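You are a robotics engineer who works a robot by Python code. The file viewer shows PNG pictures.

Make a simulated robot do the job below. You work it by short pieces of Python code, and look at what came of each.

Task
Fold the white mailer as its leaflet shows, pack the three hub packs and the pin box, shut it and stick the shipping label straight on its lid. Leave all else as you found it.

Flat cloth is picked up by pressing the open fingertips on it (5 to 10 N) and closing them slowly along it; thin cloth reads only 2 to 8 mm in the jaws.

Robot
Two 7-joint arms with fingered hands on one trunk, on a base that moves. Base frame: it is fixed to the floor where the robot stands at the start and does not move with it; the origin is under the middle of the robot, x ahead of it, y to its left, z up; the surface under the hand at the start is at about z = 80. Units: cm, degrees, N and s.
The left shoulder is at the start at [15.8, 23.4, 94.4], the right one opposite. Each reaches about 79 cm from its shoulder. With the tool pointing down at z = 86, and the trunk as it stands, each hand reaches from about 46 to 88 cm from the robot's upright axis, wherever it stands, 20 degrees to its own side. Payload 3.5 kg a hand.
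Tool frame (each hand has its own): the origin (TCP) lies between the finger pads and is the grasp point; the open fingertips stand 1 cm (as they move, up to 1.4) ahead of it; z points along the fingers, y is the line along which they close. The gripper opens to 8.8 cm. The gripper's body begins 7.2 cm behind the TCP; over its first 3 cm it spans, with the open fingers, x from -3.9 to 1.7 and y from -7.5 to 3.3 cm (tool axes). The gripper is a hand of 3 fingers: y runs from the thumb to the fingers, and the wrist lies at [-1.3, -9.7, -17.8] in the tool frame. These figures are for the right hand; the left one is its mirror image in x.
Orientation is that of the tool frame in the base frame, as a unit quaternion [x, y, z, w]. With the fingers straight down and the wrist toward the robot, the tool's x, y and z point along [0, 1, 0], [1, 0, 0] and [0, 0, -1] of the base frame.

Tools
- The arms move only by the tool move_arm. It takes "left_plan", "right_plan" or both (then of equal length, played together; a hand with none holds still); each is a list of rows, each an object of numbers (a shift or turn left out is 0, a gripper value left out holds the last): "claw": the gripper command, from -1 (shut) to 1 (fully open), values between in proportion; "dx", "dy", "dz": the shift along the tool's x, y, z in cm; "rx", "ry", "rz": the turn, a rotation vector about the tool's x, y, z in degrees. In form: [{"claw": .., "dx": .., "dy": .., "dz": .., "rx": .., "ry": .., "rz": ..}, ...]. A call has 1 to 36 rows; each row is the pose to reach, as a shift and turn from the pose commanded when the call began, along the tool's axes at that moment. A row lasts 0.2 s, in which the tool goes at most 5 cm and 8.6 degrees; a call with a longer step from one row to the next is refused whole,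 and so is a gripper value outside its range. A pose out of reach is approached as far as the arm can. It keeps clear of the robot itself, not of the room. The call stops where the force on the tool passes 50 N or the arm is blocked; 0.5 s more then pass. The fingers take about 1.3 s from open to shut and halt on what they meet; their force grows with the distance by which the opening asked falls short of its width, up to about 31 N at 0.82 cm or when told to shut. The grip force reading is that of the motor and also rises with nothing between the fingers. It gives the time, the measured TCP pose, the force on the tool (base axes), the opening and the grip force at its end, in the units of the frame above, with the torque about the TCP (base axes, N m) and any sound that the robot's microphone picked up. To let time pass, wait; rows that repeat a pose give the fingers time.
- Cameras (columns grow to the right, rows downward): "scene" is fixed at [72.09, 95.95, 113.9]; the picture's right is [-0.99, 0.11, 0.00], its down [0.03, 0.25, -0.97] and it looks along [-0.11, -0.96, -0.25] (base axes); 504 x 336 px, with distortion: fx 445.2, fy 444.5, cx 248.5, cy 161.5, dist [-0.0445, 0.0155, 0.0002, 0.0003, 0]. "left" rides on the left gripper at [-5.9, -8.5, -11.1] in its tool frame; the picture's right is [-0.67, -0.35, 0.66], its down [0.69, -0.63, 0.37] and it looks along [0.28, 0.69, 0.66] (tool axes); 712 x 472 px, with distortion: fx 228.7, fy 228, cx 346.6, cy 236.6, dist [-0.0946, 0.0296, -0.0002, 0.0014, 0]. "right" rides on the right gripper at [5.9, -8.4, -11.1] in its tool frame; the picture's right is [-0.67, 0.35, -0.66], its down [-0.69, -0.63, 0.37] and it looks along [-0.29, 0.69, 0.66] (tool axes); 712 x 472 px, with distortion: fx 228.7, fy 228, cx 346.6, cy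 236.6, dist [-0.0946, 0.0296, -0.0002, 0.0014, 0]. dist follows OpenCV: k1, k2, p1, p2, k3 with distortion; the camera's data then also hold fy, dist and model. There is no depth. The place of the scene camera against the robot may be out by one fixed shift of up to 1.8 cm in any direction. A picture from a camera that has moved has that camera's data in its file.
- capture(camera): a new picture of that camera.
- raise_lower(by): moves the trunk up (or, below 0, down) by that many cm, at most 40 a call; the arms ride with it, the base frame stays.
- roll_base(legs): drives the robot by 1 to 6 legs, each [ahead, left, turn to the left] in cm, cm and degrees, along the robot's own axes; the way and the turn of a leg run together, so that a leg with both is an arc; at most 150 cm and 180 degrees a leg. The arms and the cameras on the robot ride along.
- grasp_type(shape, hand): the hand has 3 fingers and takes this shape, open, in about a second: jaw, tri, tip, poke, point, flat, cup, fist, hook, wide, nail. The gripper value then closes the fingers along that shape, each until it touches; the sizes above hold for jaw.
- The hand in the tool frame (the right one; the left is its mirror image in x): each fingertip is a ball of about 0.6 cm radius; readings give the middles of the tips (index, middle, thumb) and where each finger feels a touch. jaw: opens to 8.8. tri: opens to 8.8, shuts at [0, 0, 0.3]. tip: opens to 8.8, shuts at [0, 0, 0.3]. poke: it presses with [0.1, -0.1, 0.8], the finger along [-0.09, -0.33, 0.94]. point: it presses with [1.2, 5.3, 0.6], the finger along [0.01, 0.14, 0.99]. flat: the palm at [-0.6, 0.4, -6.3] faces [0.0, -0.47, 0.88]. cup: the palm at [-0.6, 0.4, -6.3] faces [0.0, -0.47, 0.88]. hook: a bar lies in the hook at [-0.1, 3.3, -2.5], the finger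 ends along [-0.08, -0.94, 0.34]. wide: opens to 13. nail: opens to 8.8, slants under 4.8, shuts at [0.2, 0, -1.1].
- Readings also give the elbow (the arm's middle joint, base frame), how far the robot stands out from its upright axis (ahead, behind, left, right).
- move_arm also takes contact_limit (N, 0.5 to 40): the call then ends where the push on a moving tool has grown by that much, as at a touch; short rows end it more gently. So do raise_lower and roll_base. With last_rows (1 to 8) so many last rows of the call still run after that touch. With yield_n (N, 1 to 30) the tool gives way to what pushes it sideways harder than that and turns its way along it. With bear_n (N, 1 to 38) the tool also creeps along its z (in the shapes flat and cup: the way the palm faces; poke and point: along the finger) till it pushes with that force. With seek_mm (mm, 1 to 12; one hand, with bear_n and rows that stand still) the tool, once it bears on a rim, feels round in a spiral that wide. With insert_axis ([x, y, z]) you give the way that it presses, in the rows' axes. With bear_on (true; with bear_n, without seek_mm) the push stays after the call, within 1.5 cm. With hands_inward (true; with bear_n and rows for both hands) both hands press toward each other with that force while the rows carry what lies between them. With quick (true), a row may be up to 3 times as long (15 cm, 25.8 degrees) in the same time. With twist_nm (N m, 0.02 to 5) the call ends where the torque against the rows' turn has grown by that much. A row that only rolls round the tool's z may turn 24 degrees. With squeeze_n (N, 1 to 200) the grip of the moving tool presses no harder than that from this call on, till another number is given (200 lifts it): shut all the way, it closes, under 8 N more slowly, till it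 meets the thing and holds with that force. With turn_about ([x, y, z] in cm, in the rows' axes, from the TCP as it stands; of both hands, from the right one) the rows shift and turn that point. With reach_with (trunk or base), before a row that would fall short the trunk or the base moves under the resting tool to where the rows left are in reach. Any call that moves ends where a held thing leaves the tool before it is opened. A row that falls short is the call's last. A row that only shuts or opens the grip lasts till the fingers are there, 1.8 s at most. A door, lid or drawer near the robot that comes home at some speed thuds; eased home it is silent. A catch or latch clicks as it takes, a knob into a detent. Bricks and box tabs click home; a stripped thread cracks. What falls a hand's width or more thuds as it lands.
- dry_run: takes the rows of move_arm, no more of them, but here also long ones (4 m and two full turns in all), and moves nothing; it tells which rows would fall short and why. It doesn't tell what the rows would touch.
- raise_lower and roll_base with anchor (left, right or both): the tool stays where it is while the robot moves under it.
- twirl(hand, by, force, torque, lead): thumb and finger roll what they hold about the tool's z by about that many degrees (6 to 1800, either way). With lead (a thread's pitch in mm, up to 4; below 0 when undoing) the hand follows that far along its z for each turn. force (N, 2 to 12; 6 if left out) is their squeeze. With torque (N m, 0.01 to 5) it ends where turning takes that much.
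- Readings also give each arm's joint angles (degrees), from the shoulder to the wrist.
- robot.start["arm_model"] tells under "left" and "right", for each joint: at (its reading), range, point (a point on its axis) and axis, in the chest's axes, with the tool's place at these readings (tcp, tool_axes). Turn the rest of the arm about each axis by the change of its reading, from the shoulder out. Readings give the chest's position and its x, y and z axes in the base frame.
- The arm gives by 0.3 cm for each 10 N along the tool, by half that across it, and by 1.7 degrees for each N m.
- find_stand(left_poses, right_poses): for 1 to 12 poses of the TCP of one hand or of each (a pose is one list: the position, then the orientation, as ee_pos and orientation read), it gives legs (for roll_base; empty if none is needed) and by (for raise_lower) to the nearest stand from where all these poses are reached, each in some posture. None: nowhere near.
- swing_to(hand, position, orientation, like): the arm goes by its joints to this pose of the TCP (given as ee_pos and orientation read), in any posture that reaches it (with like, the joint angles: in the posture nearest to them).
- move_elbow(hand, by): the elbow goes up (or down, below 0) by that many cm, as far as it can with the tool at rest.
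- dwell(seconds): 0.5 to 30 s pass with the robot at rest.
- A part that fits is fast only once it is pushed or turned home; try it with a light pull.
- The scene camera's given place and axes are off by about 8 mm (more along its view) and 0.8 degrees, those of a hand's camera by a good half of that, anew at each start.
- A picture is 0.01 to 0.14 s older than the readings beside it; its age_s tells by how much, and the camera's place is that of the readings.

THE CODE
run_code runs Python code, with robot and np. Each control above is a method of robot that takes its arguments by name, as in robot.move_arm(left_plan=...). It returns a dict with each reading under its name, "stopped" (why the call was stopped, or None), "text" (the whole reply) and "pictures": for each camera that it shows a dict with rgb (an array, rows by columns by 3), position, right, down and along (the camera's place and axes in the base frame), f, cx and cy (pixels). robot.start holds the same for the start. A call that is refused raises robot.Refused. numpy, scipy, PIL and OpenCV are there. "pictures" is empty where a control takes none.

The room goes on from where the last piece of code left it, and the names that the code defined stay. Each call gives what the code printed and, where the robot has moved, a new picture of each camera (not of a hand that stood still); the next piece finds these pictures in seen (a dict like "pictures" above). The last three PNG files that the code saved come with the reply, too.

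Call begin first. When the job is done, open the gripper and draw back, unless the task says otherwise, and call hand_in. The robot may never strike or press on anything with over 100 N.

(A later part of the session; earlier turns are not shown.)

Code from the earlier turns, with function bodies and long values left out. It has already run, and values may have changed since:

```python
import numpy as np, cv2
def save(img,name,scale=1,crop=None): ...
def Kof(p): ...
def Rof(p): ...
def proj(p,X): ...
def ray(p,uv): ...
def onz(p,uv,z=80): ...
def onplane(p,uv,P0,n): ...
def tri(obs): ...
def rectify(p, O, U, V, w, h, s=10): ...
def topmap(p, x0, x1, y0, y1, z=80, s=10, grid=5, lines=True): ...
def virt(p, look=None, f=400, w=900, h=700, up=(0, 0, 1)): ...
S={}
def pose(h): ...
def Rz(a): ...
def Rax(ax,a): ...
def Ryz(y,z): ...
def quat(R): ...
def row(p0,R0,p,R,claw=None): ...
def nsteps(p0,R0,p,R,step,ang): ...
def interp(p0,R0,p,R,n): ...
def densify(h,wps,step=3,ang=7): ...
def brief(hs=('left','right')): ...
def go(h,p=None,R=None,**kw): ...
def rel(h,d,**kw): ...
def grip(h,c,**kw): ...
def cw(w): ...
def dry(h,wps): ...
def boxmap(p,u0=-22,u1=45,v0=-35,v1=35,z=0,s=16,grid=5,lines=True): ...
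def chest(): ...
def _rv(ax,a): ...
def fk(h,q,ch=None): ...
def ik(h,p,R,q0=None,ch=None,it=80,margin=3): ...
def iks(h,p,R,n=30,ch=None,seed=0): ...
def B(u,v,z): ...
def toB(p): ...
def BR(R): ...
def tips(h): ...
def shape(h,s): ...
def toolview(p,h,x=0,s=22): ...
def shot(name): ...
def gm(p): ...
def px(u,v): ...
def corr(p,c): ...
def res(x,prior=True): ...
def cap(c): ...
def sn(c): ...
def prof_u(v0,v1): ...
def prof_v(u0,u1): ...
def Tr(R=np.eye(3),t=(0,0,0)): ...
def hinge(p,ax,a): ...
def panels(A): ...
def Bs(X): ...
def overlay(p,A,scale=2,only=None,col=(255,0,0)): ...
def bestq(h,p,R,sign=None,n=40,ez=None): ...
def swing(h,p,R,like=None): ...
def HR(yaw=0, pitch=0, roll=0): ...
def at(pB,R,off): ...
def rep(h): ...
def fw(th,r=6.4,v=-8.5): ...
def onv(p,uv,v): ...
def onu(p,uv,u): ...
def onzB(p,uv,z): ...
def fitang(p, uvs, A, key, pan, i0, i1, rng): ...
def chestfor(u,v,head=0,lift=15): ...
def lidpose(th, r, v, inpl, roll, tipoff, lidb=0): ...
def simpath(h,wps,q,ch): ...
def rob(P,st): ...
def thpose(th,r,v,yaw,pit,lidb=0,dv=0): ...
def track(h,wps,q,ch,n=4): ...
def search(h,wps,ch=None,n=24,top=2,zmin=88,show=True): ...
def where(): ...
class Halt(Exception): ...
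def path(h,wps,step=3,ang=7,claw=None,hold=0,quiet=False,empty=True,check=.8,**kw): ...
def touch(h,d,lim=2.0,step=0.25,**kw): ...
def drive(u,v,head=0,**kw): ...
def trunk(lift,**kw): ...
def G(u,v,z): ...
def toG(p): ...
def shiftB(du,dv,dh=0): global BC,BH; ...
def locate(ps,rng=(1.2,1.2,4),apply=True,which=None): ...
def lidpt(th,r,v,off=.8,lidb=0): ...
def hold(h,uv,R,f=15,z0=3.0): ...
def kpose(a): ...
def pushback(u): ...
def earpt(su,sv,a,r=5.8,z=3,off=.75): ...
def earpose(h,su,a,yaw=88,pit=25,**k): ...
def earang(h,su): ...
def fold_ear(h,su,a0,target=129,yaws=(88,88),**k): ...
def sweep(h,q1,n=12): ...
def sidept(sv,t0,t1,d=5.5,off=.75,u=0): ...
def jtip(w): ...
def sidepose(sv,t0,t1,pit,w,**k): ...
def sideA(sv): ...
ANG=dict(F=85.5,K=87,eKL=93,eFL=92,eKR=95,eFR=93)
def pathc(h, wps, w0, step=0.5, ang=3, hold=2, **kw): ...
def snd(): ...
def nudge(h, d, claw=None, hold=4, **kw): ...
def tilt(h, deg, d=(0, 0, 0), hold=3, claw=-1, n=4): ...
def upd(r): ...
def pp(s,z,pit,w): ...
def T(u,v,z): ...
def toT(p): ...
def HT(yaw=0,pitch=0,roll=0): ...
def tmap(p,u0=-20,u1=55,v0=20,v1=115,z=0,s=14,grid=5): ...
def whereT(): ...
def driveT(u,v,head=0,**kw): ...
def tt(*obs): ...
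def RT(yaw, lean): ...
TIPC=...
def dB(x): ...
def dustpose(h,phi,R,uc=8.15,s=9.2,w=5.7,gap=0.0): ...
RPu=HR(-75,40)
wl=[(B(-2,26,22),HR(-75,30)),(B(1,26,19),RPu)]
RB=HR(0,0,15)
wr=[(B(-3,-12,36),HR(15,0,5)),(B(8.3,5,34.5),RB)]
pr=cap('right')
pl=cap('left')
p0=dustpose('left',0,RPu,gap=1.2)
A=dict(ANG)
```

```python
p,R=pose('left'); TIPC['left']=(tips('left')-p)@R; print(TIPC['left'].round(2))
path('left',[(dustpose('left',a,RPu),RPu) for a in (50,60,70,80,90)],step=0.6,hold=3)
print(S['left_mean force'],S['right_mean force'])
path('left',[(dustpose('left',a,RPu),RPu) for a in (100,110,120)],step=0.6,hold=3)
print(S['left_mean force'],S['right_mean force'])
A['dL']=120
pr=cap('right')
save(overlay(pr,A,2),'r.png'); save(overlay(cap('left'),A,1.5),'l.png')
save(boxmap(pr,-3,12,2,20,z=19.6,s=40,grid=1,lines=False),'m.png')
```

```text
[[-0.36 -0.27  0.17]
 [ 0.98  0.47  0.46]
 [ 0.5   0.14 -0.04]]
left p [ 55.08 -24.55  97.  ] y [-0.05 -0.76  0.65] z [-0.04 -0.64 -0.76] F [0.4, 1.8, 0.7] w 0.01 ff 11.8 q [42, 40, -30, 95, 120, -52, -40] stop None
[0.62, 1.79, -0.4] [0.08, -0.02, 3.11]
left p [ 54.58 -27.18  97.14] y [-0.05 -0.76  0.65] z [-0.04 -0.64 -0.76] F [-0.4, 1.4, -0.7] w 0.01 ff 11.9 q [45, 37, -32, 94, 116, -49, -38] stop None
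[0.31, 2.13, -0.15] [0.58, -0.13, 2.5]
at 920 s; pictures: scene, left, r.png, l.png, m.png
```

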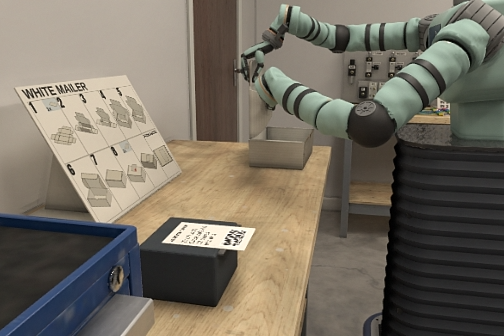

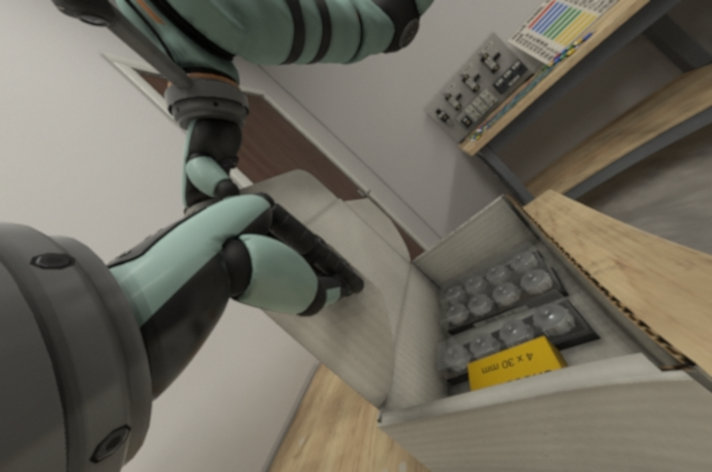

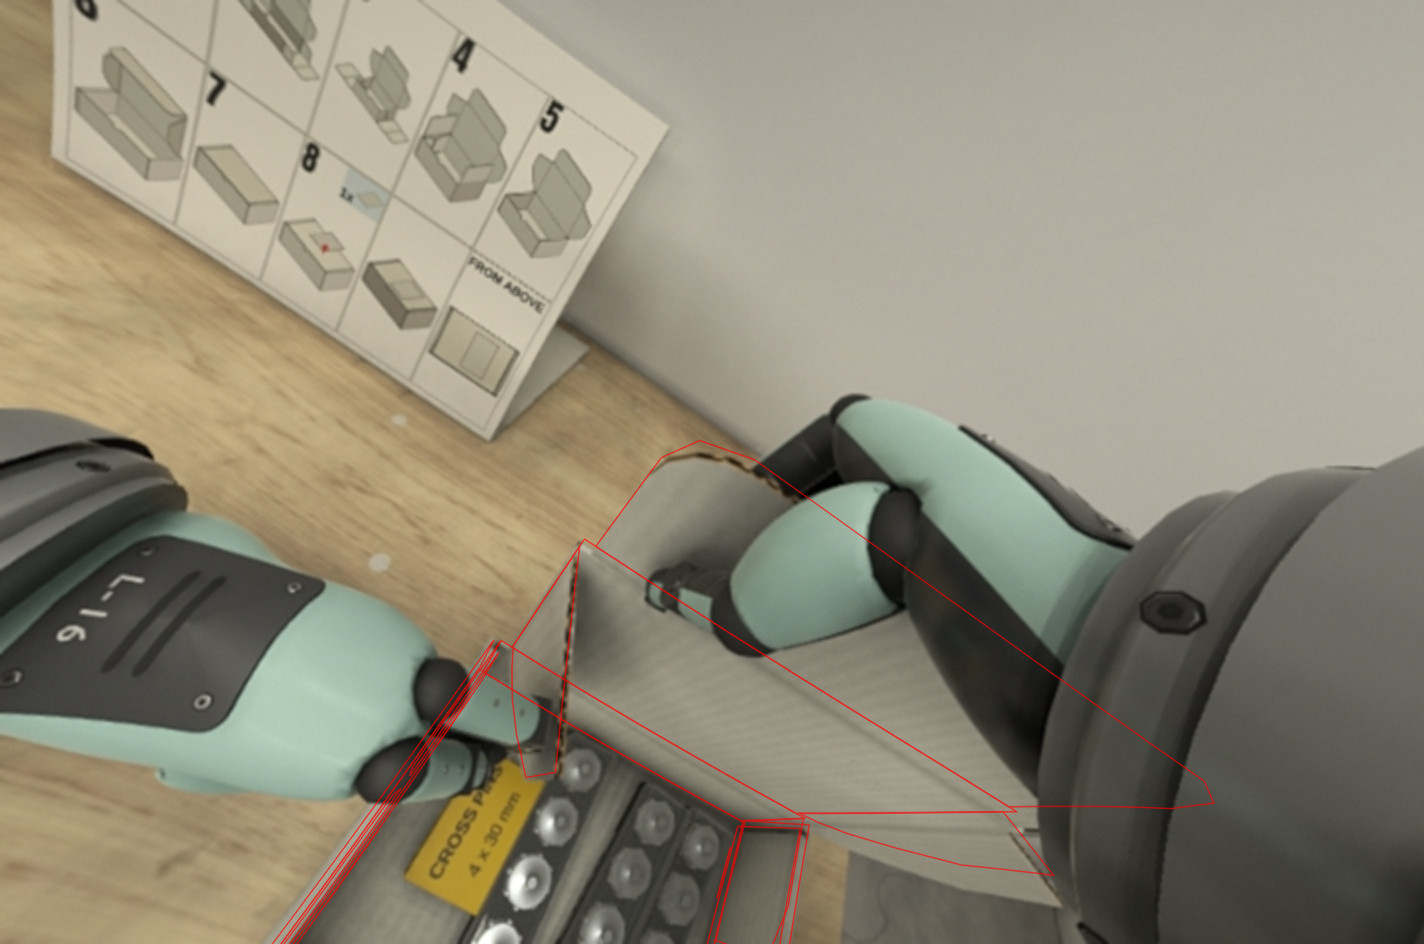

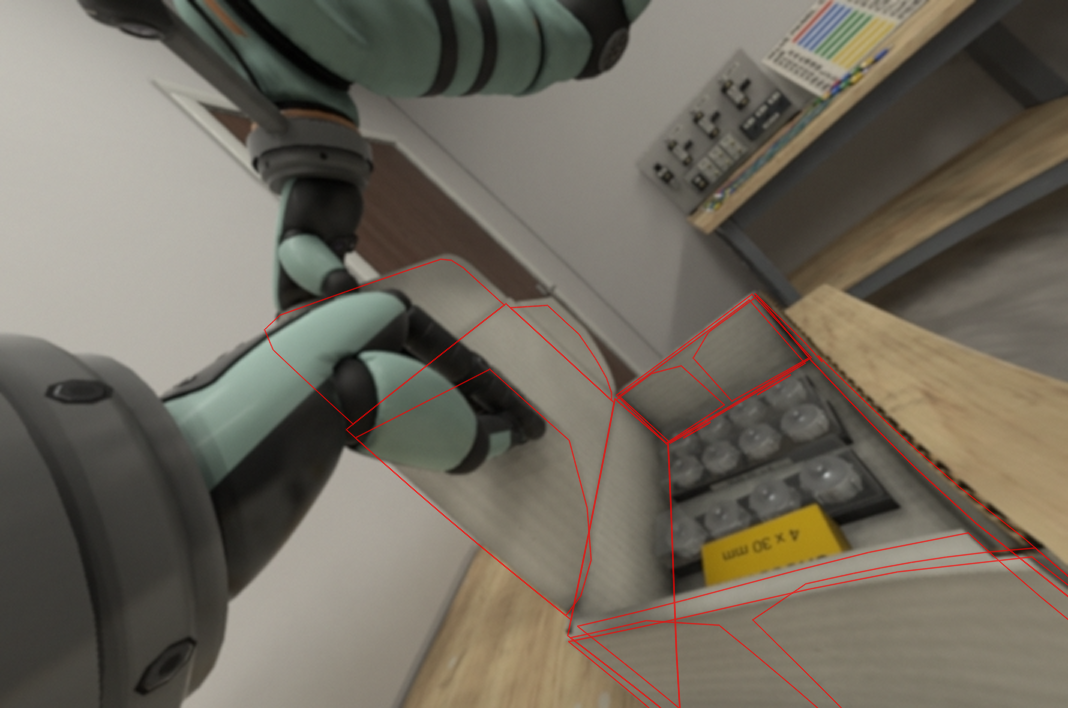

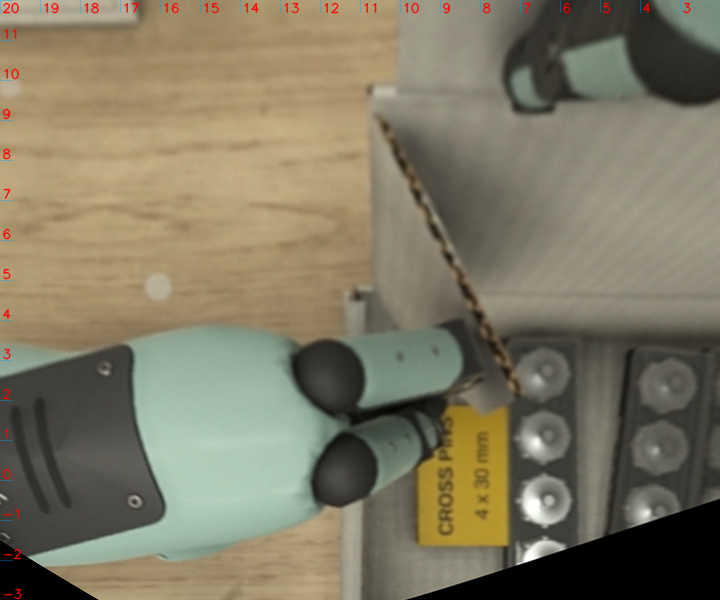

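```python
path('left',[(dustpose('left',a,RPu),RPu) for a in (110,100,90,80,68)],step=0.8,hold=3)
pr=cap('right')
A['dL']=90
save(overlay(pr,A,2),'r.png')
save(boxmap(pr,-3,12,2,20,z=19.6,s=40,grid=1),'m.png')
```

```text
left p [ 57.02 -22.95  97.27] y [-0.05 -0.77  0.64] z [-0.04 -0.64 -0.77] F [-0.7, 0.2, 1.1] w 0.01 ff 11.7 q [43, 40, -27, 91, 125, -56, -42] stop None
at 922 s; pictures: scene, left, r.png, m.png
```

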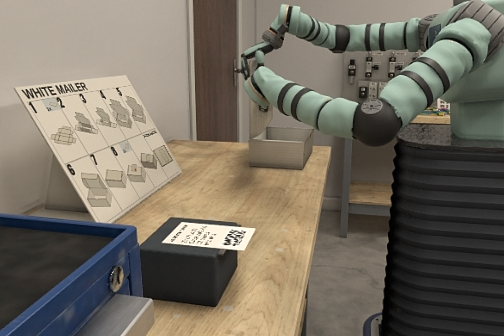

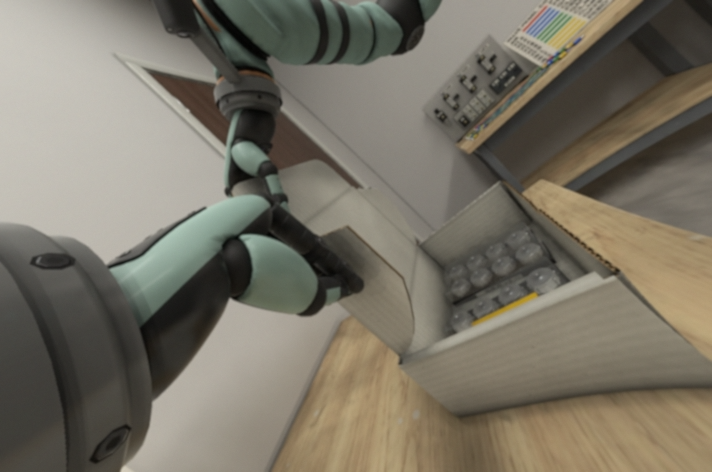

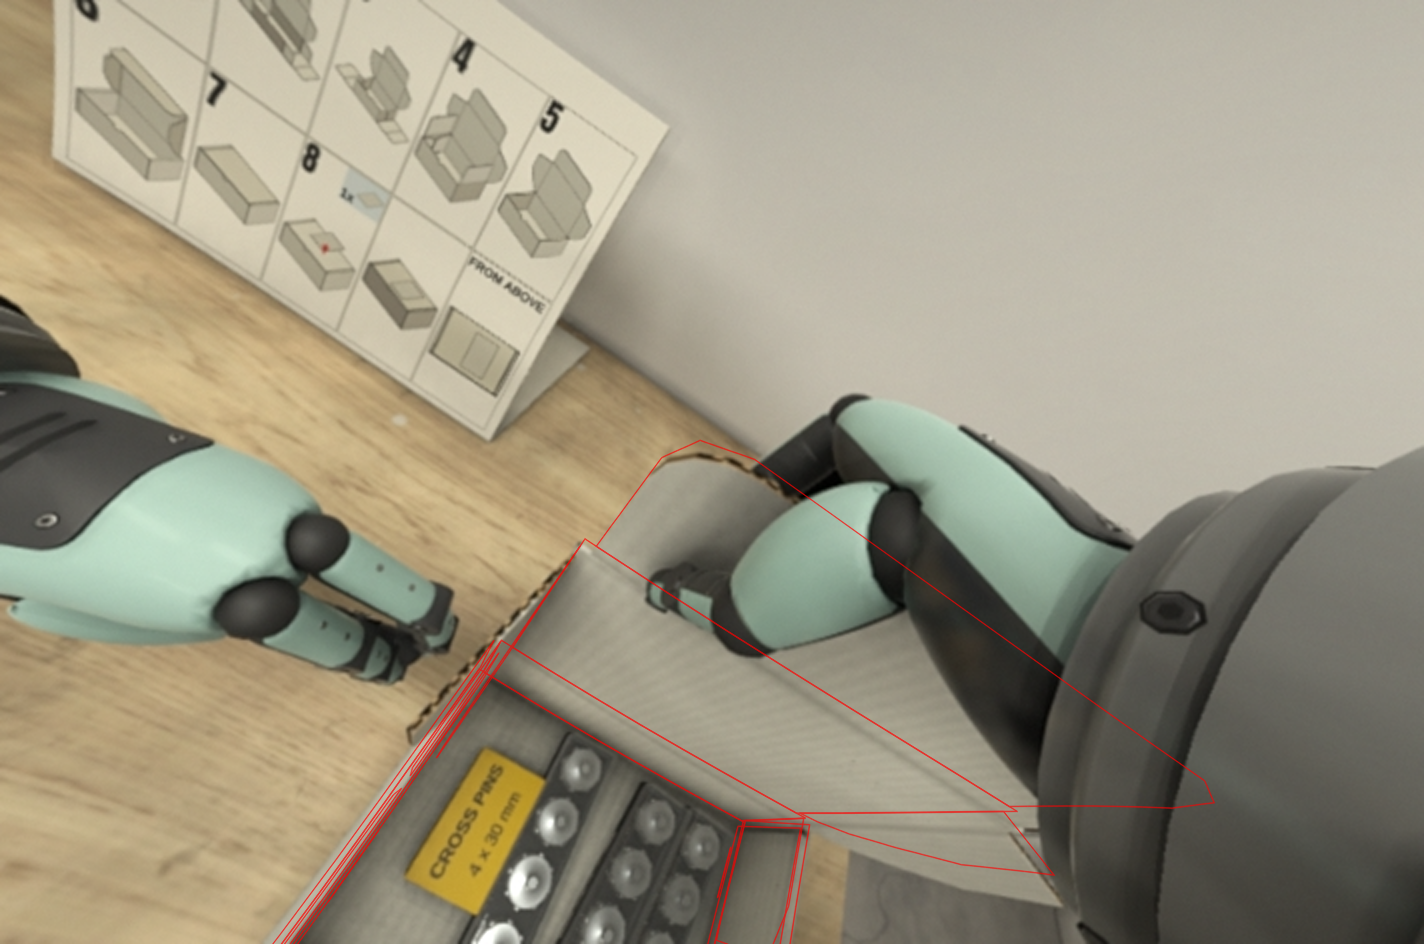

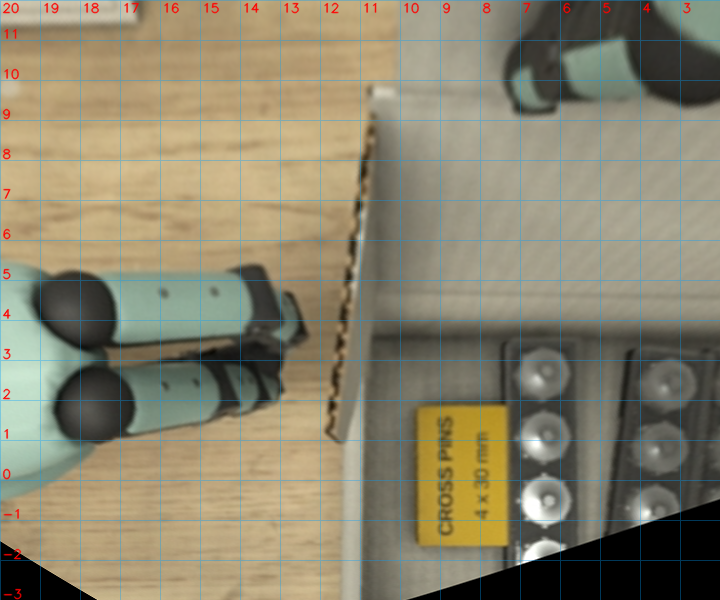

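```python
path('left',[(dustpose('left',a,RPu),RPu) for a in (80,90,100,110,120,127,133)],step=0.7,hold=3)
print(S['left_mean force'],S['right_mean force'])
save(boxmap(cap('right'),-3,12,2,20,z=19.6,s=40,grid=1),'m0.png')
path('left',[(dustpose('left',a,RPu),RPu) for a in (125,115,105,95,85,75)],step=0.8,hold=3)
pr=cap('right')
save(boxmap(pr,-3,12,2,20,z=19.6,s=40,grid=1),'m.png')
```

```text
left p [ 54.71 -28.6   96.94] y [-0.05 -0.77  0.64] z [-0.04 -0.64 -0.77] F [-0.4, 1.8, 0.0] w 0.01 ff 12.2 q [47, 35, -34, 92, 115, -48, -38] stop None
[-0.3, 2.26, -0.03] [1.35, -0.18, 3.21]
left p [ 56.42 -23.57  97.27] y [-0.05 -0.76  0.65] z [-0.04 -0.65 -0.76] F [0.9, -0.1, -0.2] w 0.01 ff 12.1 q [43, 40, -28, 92, 124, -55, -42] stop None
at 929 s; pictures: scene, left, m0.png, m.png
```

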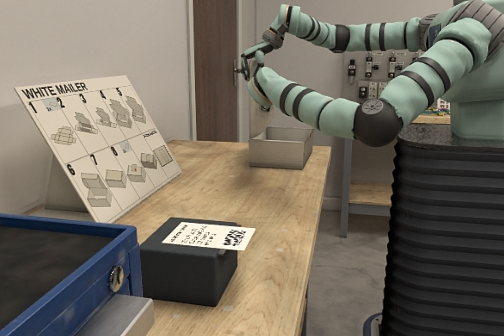

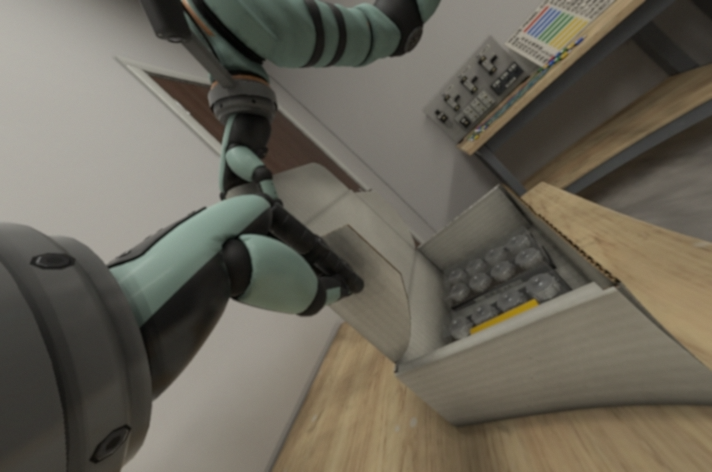

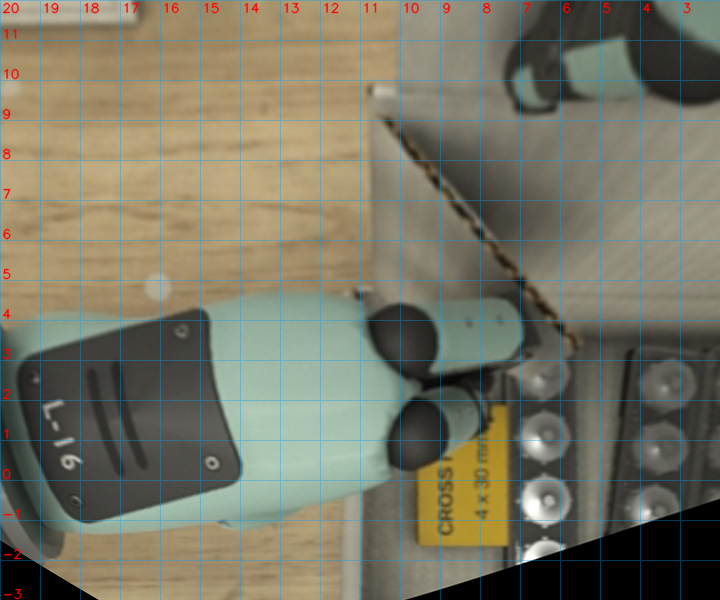

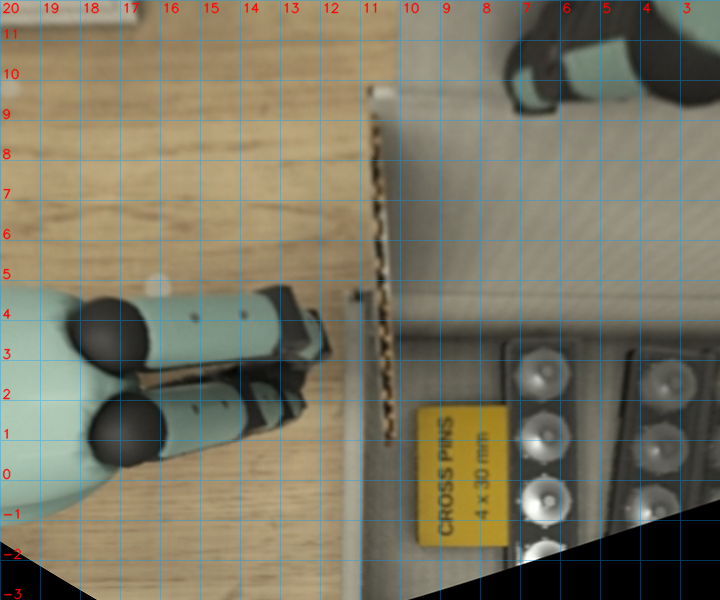

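```python
ANG['dL']=93.6
go('left',B(0,24,20),RPu,step=2)
nudge('right',(0,0,0.3))
grip('right',cw(4.0))
go('right',B(8.35,5.3,32.5),RB,step=1,check=1.5)
go('right',B(6,0,36),RB)
path('right',[(B(-4,-10,35),HR(20,0,0)),(B(-4,-14,27),HR(60,15,0))])
path('left',[(B(-3,28,24),HR(-60,15)),(B(-5,30,35),HR(-20,0))],claw=cw(4.0))
drive(-50.5,-7,0)
print(where(),toB(pose('left')[0]),toB(pose('right')[0]))
RPr=HR(75,40); RBl=HR(0,0,-15)
wr=[(B(-2,-26,22),HR(75,30)),(B(1,-26,19),RPr)]
wl=[(B(0,8,36),HR(-10,0,-5)),(B(8.3,-5,34.5),RBl)]
print(dry('right',wr),dry('left',wl))
path('right',wr,claw=cw(0.1))
path('left',wl,claw=cw(4.0))
pl=cap('left'); pr=cap('right')
save(overlay(pl,ANG,2),'l.png'); save(overlay(pr,ANG,2),'r.png')
```

```text
left p [ 57.78 -12.37  99.98] y [-0.05 -0.77  0.64] z [-0.04 -0.64 -0.77] F [-0.6, 0.4, 0.3] w 0.01 ff 11.9 q [34, 52, -17, 96, 139, -66, -44] stop None
right tips(B) [[8.52, 7.97, 24.58], [8.58, 6.68, 24.28], [7.55, 7.52, 24.57]] F(B) [-0.4  0.8  0.7] touch ['right_touch: [[0.55, -0.18, 0.22], [-0.84, -0.21, 0.32], [0.03, -0.52, 0.18]]']
   w 0.0 ff 25.7 [] None
right p [ 60.19 -30.82 104.75] y [ 0.95 -0.32 -0.  ] z [ 0.08  0.24 -0.97] F [0.5, 0.0, -0.2] w 3.94 ff 0.1 q [87, 36, -60, 88, 82, -88, 101] stop None
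right p [ 59.56 -32.83 112.73] y [ 0.95 -0.32  0.01] z [ 0.09  0.24 -0.97] F [-0.5, -0.1, 0.3] w 3.94 ff 0.0 q [94, 40, -57, 87, 92, -95, 99] stop None
right p [ 55.65 -36.96 115.94] y [ 0.95 -0.32 -0.  ] z [ 0.08  0.25 -0.96] F [-0.1, -0.1, 0.4] w 3.94 ff 0.1 q [94, 50, -54, 95, 100, -98, 98] stop None
right p [ 41.79 -46.99 106.96] y [0.72 0.64 0.26] z [ 0.19  0.17 -0.97] F [-1.0, 0.0, 0.8] w 3.96 ff 0.0 q [43, 72, -18, 115, 120, -71, 2] stop None
left p [ 54.62  -5.01 115.26] y [ 0.78 -0.62 -0.  ] z [-0.  0. -1.] F [0.4, 0.4, 0.7] w 3.95 ff 0.1 q [80, 86, -44, 122, 116, -91, 67] stop None
base [-50.74  -7.32  -0.  ] None
[-50.74  -7.32  -0.  ] [-5.04811611 15.94790205 35.29      ] [ -3.75687964 -27.93154198  26.78      ]
every row is in reach
right fingertips at the last pose, as now bent (base frame): [[43.4, -57.9, 100.4], [44.6, -58.6, 100.4], [41.5, -61.6, 97.1]] every row is in reach
left fingertips at the last pose, as now bent (base frame): [[58.4, -43.7, 114.4], [58.9, -42.4, 114.0], [53.6, -41.5, 114.3]]
right p [ 42.48 -60.06  98.97] y [0.42 0.64 0.64] z [ 0.35  0.54 -0.76] F [0.4, -0.4, -0.4] w 0.46 ff 0.1 q [33, 46, -10, 90, 138, -76, -42] stop None
left p [ 56.45 -42.58 114.42] y [ 0.95 -0.32  0.  ] z [-0.08 -0.25 -0.97] F [-0.8, -0.4, -0.2] w 3.95 ff 0.0 q [97, 42, -59, 87, 96, -93, 98] stop None
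at 950 s; pictures: scene, right, left, l.png, r.png
```

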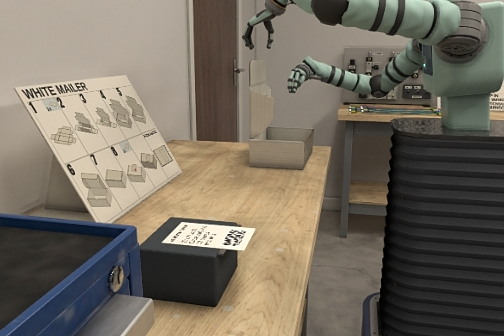

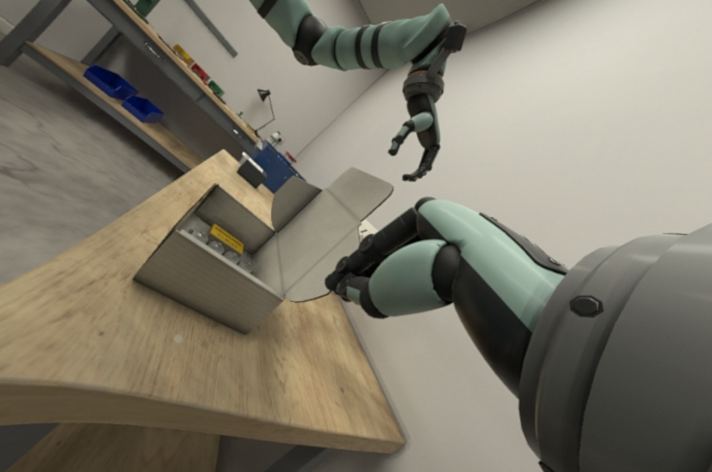

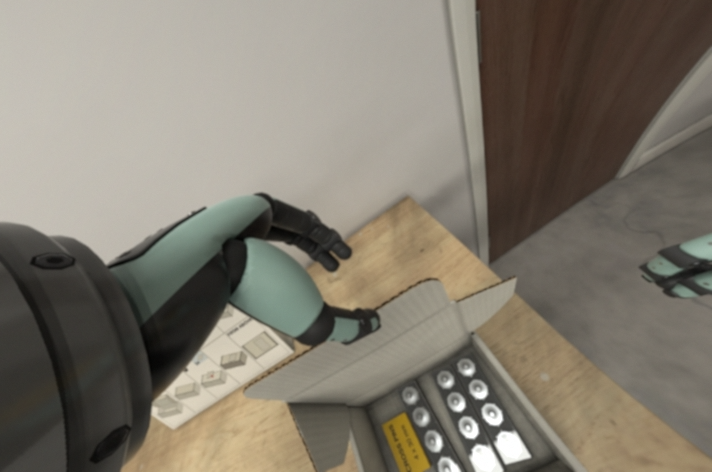

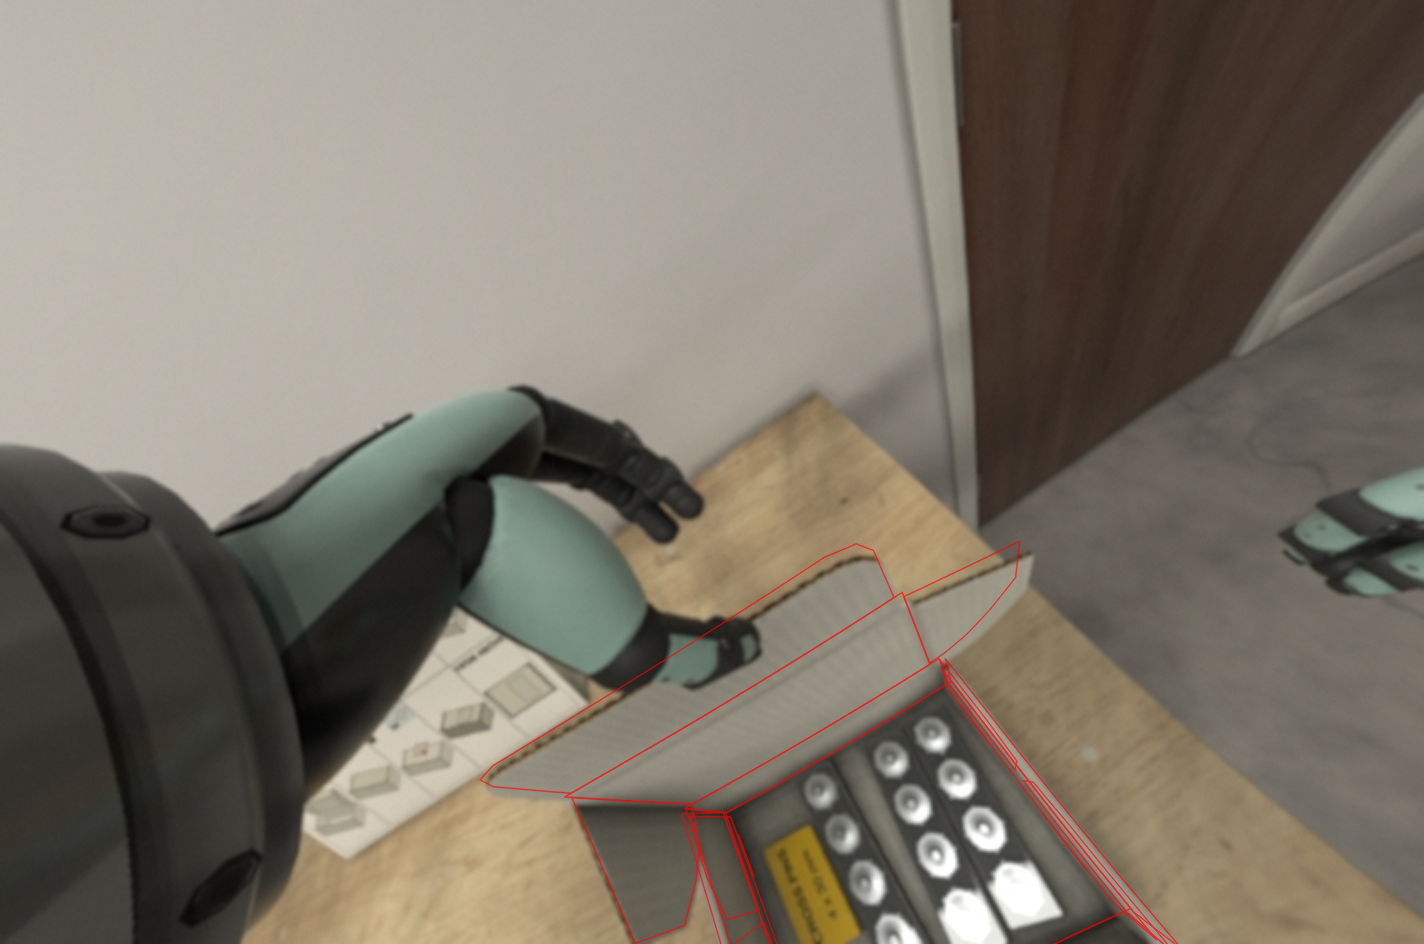

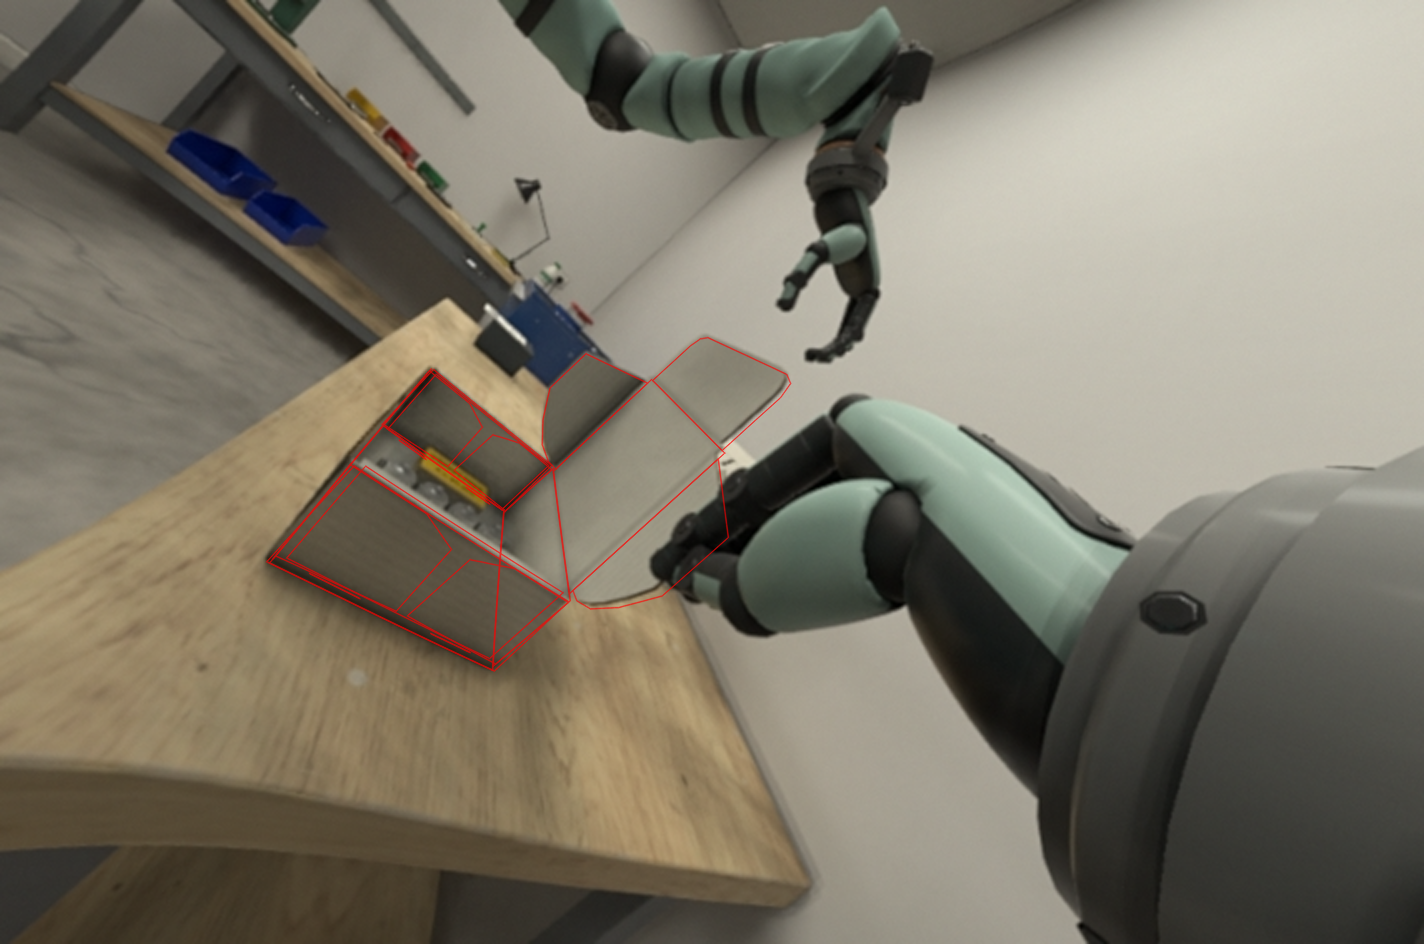

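```python
go('left',B(8.2,-5.6,31.5),RBl,step=1.5)
try: go('left',B(8.3,-7.3,24.8),RBl,step=0.5,contact_limit=2.5)
except Halt as e: print('halt',e)
print(toB(pose('left')[0]))
grip('left',-1,squeeze_n=26)
nudge('left',(0,0,-0.3))
grip('right',-1,squeeze_n=12)
p,R=pose('right'); TIPC['right']=(tips('right')-p)@R; print(TIPC['right'].round(2))
p0=dustpose('right',0,RPr,gap=1.2); print(toB(p0))
path('right',[(p0+dB((0,-5,0)),RPr),(p0,RPr)],step=1.2,contact_limit=4)
path('right',[(dustpose('right',a,RPr),RPr) for a in (0,10,20,30,45)],step=0.6,hold=3)
print(S['left_mean force'],S['right_mean force'])
A=dict(ANG); A['dR']=45
save(overlay(cap('left'),A,1.5),'l.png')
```

```text
left p [ 55.68 -43.02 111.24] y [ 0.95 -0.32 -0.  ] z [-0.09 -0.24 -0.97] F [-0.2, 0.8, -0.2] w 3.95 ff 0.0 q [95, 42, -61, 89, 93, -91, 101] stop None
left p [ 55.54 -44.62 105.12] y [ 0.95 -0.32  0.  ] z [-0.08 -0.24 -0.97] F [-0.4, 0.3, -0.6] w 3.95 ff 0.1 q [89, 38, -63, 89, 83, -86, 102] stop None
[ 8.33079783 -7.22539426 25.12      ]
left p [ 55.42 -44.67 105.22] y [ 0.95 -0.32  0.  ] z [-0.08 -0.24 -0.97] F [0.6, -0.1, -0.3] w 0.0 ff 26.2 q [89, 38, -63, 89, 83, -86, 102] stop None
left tips(B) [[8.37, -7.93, 25.05], [8.35, -6.35, 24.69], [7.54, -7.43, 25.07]] F(B) [ 0.6 -0.9  2.9] touch ['left_touch: [[-0.49, -0.19, 0.32], [1.08, -0.14, 0.18], [0.0, -0.38, 0.24]]']
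   w 0.0 ff 25.8 [] None
right p [ 42.51 -60.14  98.95] y [0.42 0.64 0.64] z [ 0.35  0.54 -0.77] F [-0.4, -0.7, 0.1] w 0.0 ff 11.7 q [33, 46, -10, 90, 138, -76, -42] stop None
[[ 0.49 -0.02  0.32]
 [-0.87  0.07  0.36]
 [-0.1   0.08  0.03]]
[ 10.55403198 -16.65310089  17.26853884]
right p [ 54.69 -53.99  97.54] y [0.42 0.64 0.65] z [ 0.36  0.54 -0.76] F [-0.2, -0.5, 0.6] w 0.0 ff 12.6 q [52, 30, -18, 65, 129, -74, -48] stop None
right p [ 49.85 -51.51  97.12] y [0.42 0.64 0.64] z [ 0.35  0.53 -0.77] F [2.1, -2.0, -0.2] w 0.0 ff 12.0 q [43, 34, -19, 83, 124, -68, -41] stop None
[-1.37, 0.02, 3.13] [1.96, -1.74, -0.43]
at 974 s; pictures: scene, right, left, l.png
```

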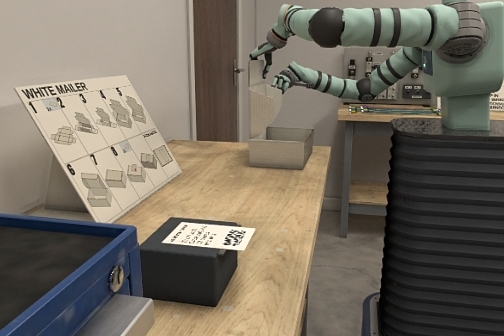

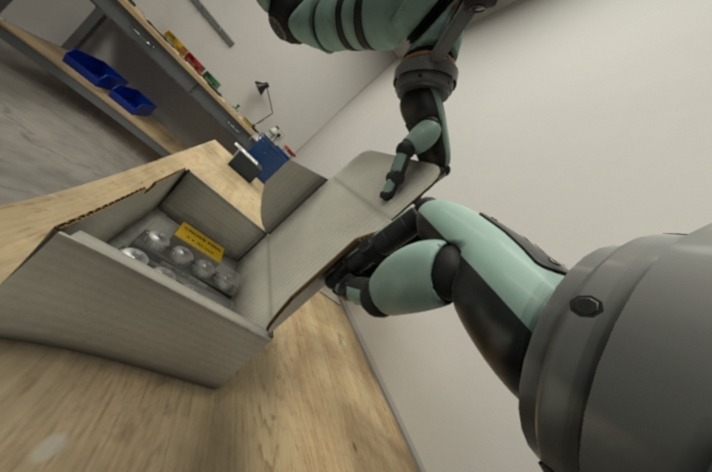

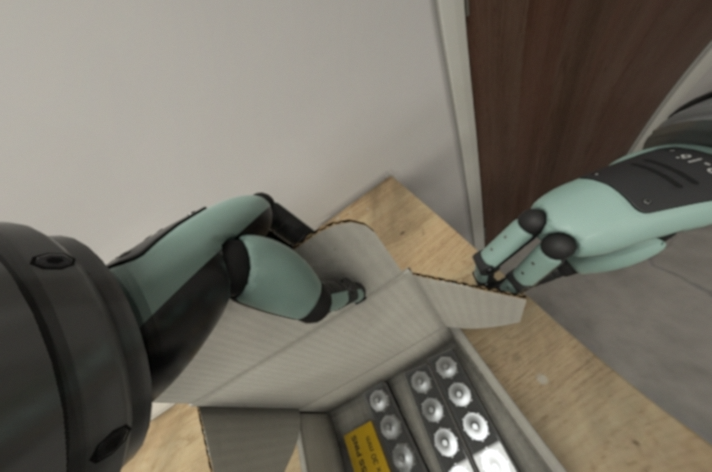

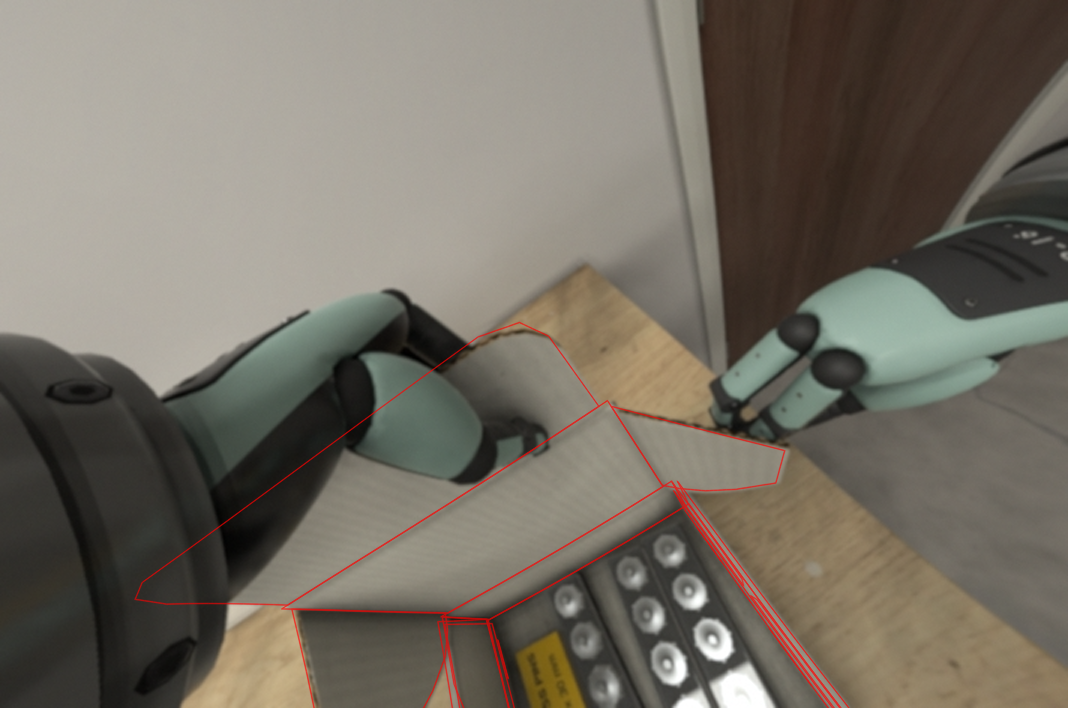

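```python
path('right',[(dustpose('right',a,RPr),RPr) for a in (55,65,75,85,95,105,115,122,128)],step=0.6,hold=3)
print(S['left_mean force'],S['right_mean force'])
save(boxmap(cap('left'),-3,12,-20,-2,z=19.6,s=40,grid=1),'m0.png')
path('right',[(dustpose('right',a,RPr),RPr) for a in (120,110,100,90,80,72)],step=0.8,hold=3)
pl=cap('left')
save(boxmap(pl,-3,12,-20,-2,z=19.6,s=40,grid=1),'m.png')
A['dR']=90; save(overlay(pl,A,2),'l.png')
```

```text
right p [ 49.59 -43.55  97.27] y [0.43 0.64 0.64] z [ 0.36  0.54 -0.77] F [-1.1, -1.4, 0.1] w 0.0 ff 12.1 q [43, 30, -26, 91, 111, -58, -34] stop None
[0.76, -1.41, 2.93] [-1.48, -1.3, -0.01]
right p [ 48.76 -48.92  97.12] y [0.42 0.64 0.64] z [ 0.36  0.53 -0.77] F [-0.3, -0.4, -0.4] w 0.0 ff 11.8 q [42, 34, -21, 89, 120, -64, -39] stop None
at 983 s; pictures: scene, right, m0.png, m.png, l.png
```

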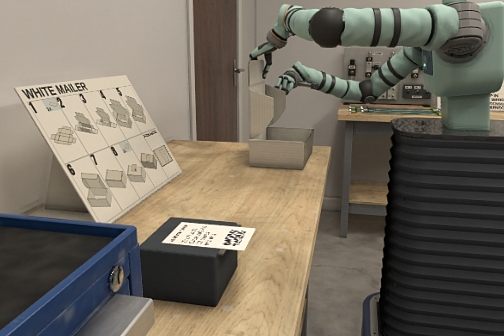

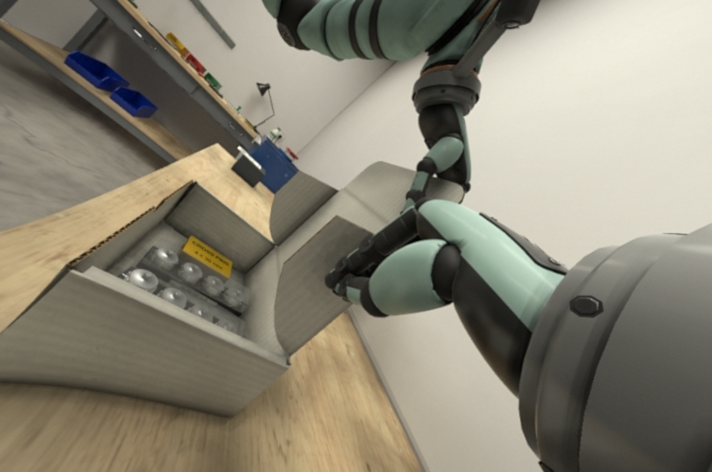

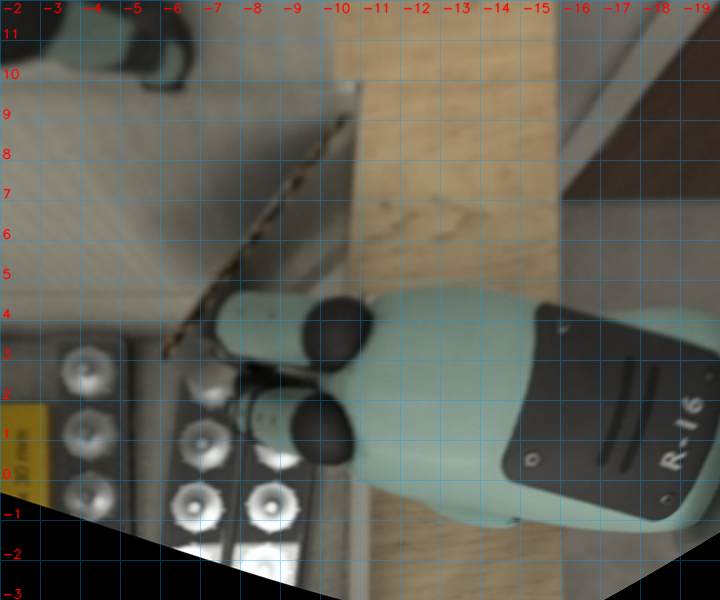

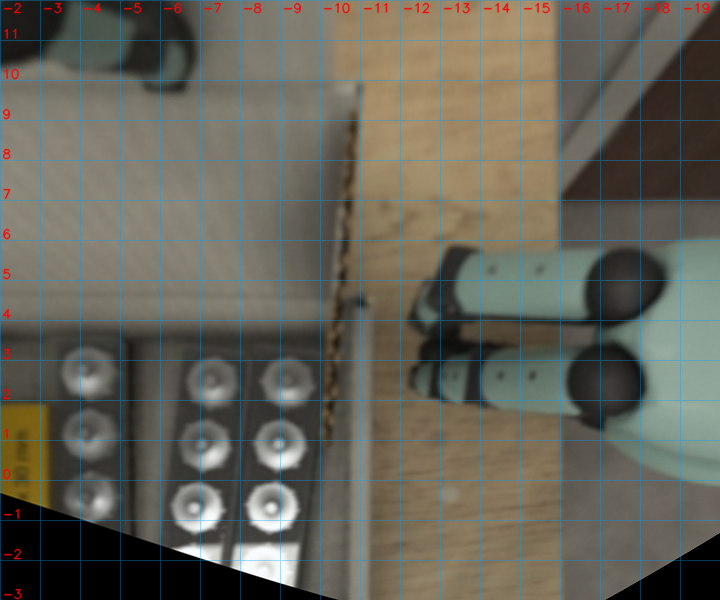

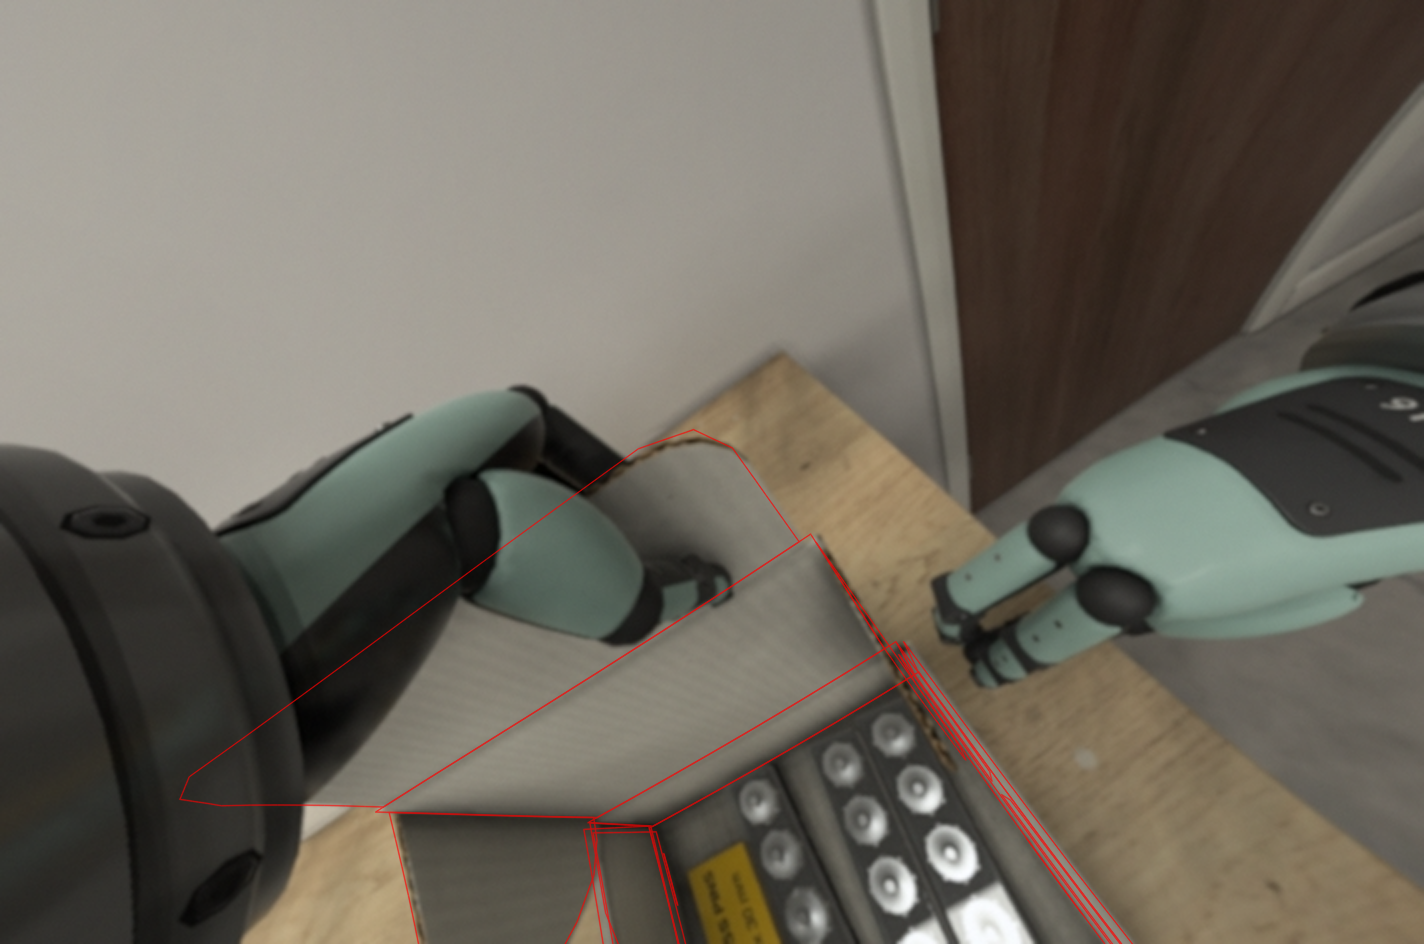

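```python
ANG['dR']=95.4
print(HR(0,60,-30)[:,1].round(2),HR(0,60,0)[:,1].round(2))
HU,HZ=8.0,7.84
def tuckpt(th,phi,w,v=0):
    # th: lid angle above horizontal-forward (90 = upright); phi: tuck fold
    t=np.radians(th); a=np.radians(th-phi)
    return B(HU-14.97*np.cos(t)-w*np.cos(a), v, HZ+14.97*np.sin(t)+w*np.sin(a))
def tuckpose(th,phi,pit,lean,v=0,w=5.8):
    R=HR(0,pit,lean)
    return tuckpt(th,phi,w,v)-R@np.array([0,-0.33,0.28]),R
SEQ=[(90,0,0),(90,8,18),(91,20,32),(92,35,45),(94,50,55),(96,65,63),(98,80,70),(100,95,76),(102,108,80)]
for lift,su,sv in [(20,-50.7,-7.3),(14,-50.7,-7.3),(14,-55,-7.3),(20,-55,-7.3)]:
    for lean in (-15,-35):
        print(lift,su,sv,lean)
        search('left',[tuckpose(a,b,c,lean) for a,b,c in SEQ],ch=chestfor(su,sv,0,lift),n=8,top=2)
```

```text
[0.61 0.25 0.75] [ 0.47 -0.16  0.87]
20 -50.7 -7.3 -15
  cost 0.41 [68, 29, -25, 90, 79, -114, 89] [46, 31, -46, 119, -2, -91, 109] [41, 27, -59, 100, -45, -90, 137] elbow [-17.  23.  29.] [-27.  26.  16.]
20 -50.7 -7.3 -35
  cost 0.63 [62, 37, -26, 94, 82, -88, 86] [39, 27, -40, 119, -8, -85, 120] [35, 18, -50, 98, -49, -89, 149] elbow [-19.  28.  28.] [-29.  22.  13.]
14 -50.7 -7.3 -15
  cost 0.53 [85, 41, -33, 95, 96, -117, 101] [67, 42, -51, 129, 21, -113, 123] [62, 38, -69, 116, -19, -114, 141] elbow [-13.  26.  30.] [-18.  28.  16.]
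14 -50.7 -7.3 -35
14 -55 -7.3 -15
  cost 0.40 [86, 35, -30, 82, 89, -114, 90] [65, 38, -45, 120, 15, -100, 113] [59, 35, -61, 107, -27, -99, 135] elbow [-17.  24.  29.] [-23.  27.  15.]
14 -55 -7.3 -35
  cost 0.64 [79, 43, -29, 87, 91, -91, 88] [60, 36, -41, 120, 11, -97, 128] [55, 27, -55, 105, -27, -103, 149] elbow [-19.  28.  27.] [-24.  24.  12.]
20 -55 -7.3 -15
  cost 0.44 [71, 23, -21, 77, 72, -109, 77] [46, 27, -40, 109, -7, -80, 101] [41, 22, -51, 90, -53, -78, 136] elbow [-21.  20.  30.] [-31.  23.  16.]
20 -55 -7.3 -35
  cost 0.67 [65, 31, -23, 81, 79, -87, 76] [40, 21, -34, 109, -11, -74, 112] [36, 12, -42, 88, -57, -78, 148] elbow [-22.  25.  29.] [-33.  19.  13.]
at 983 s; pictures: none, as the robot has not moved
```

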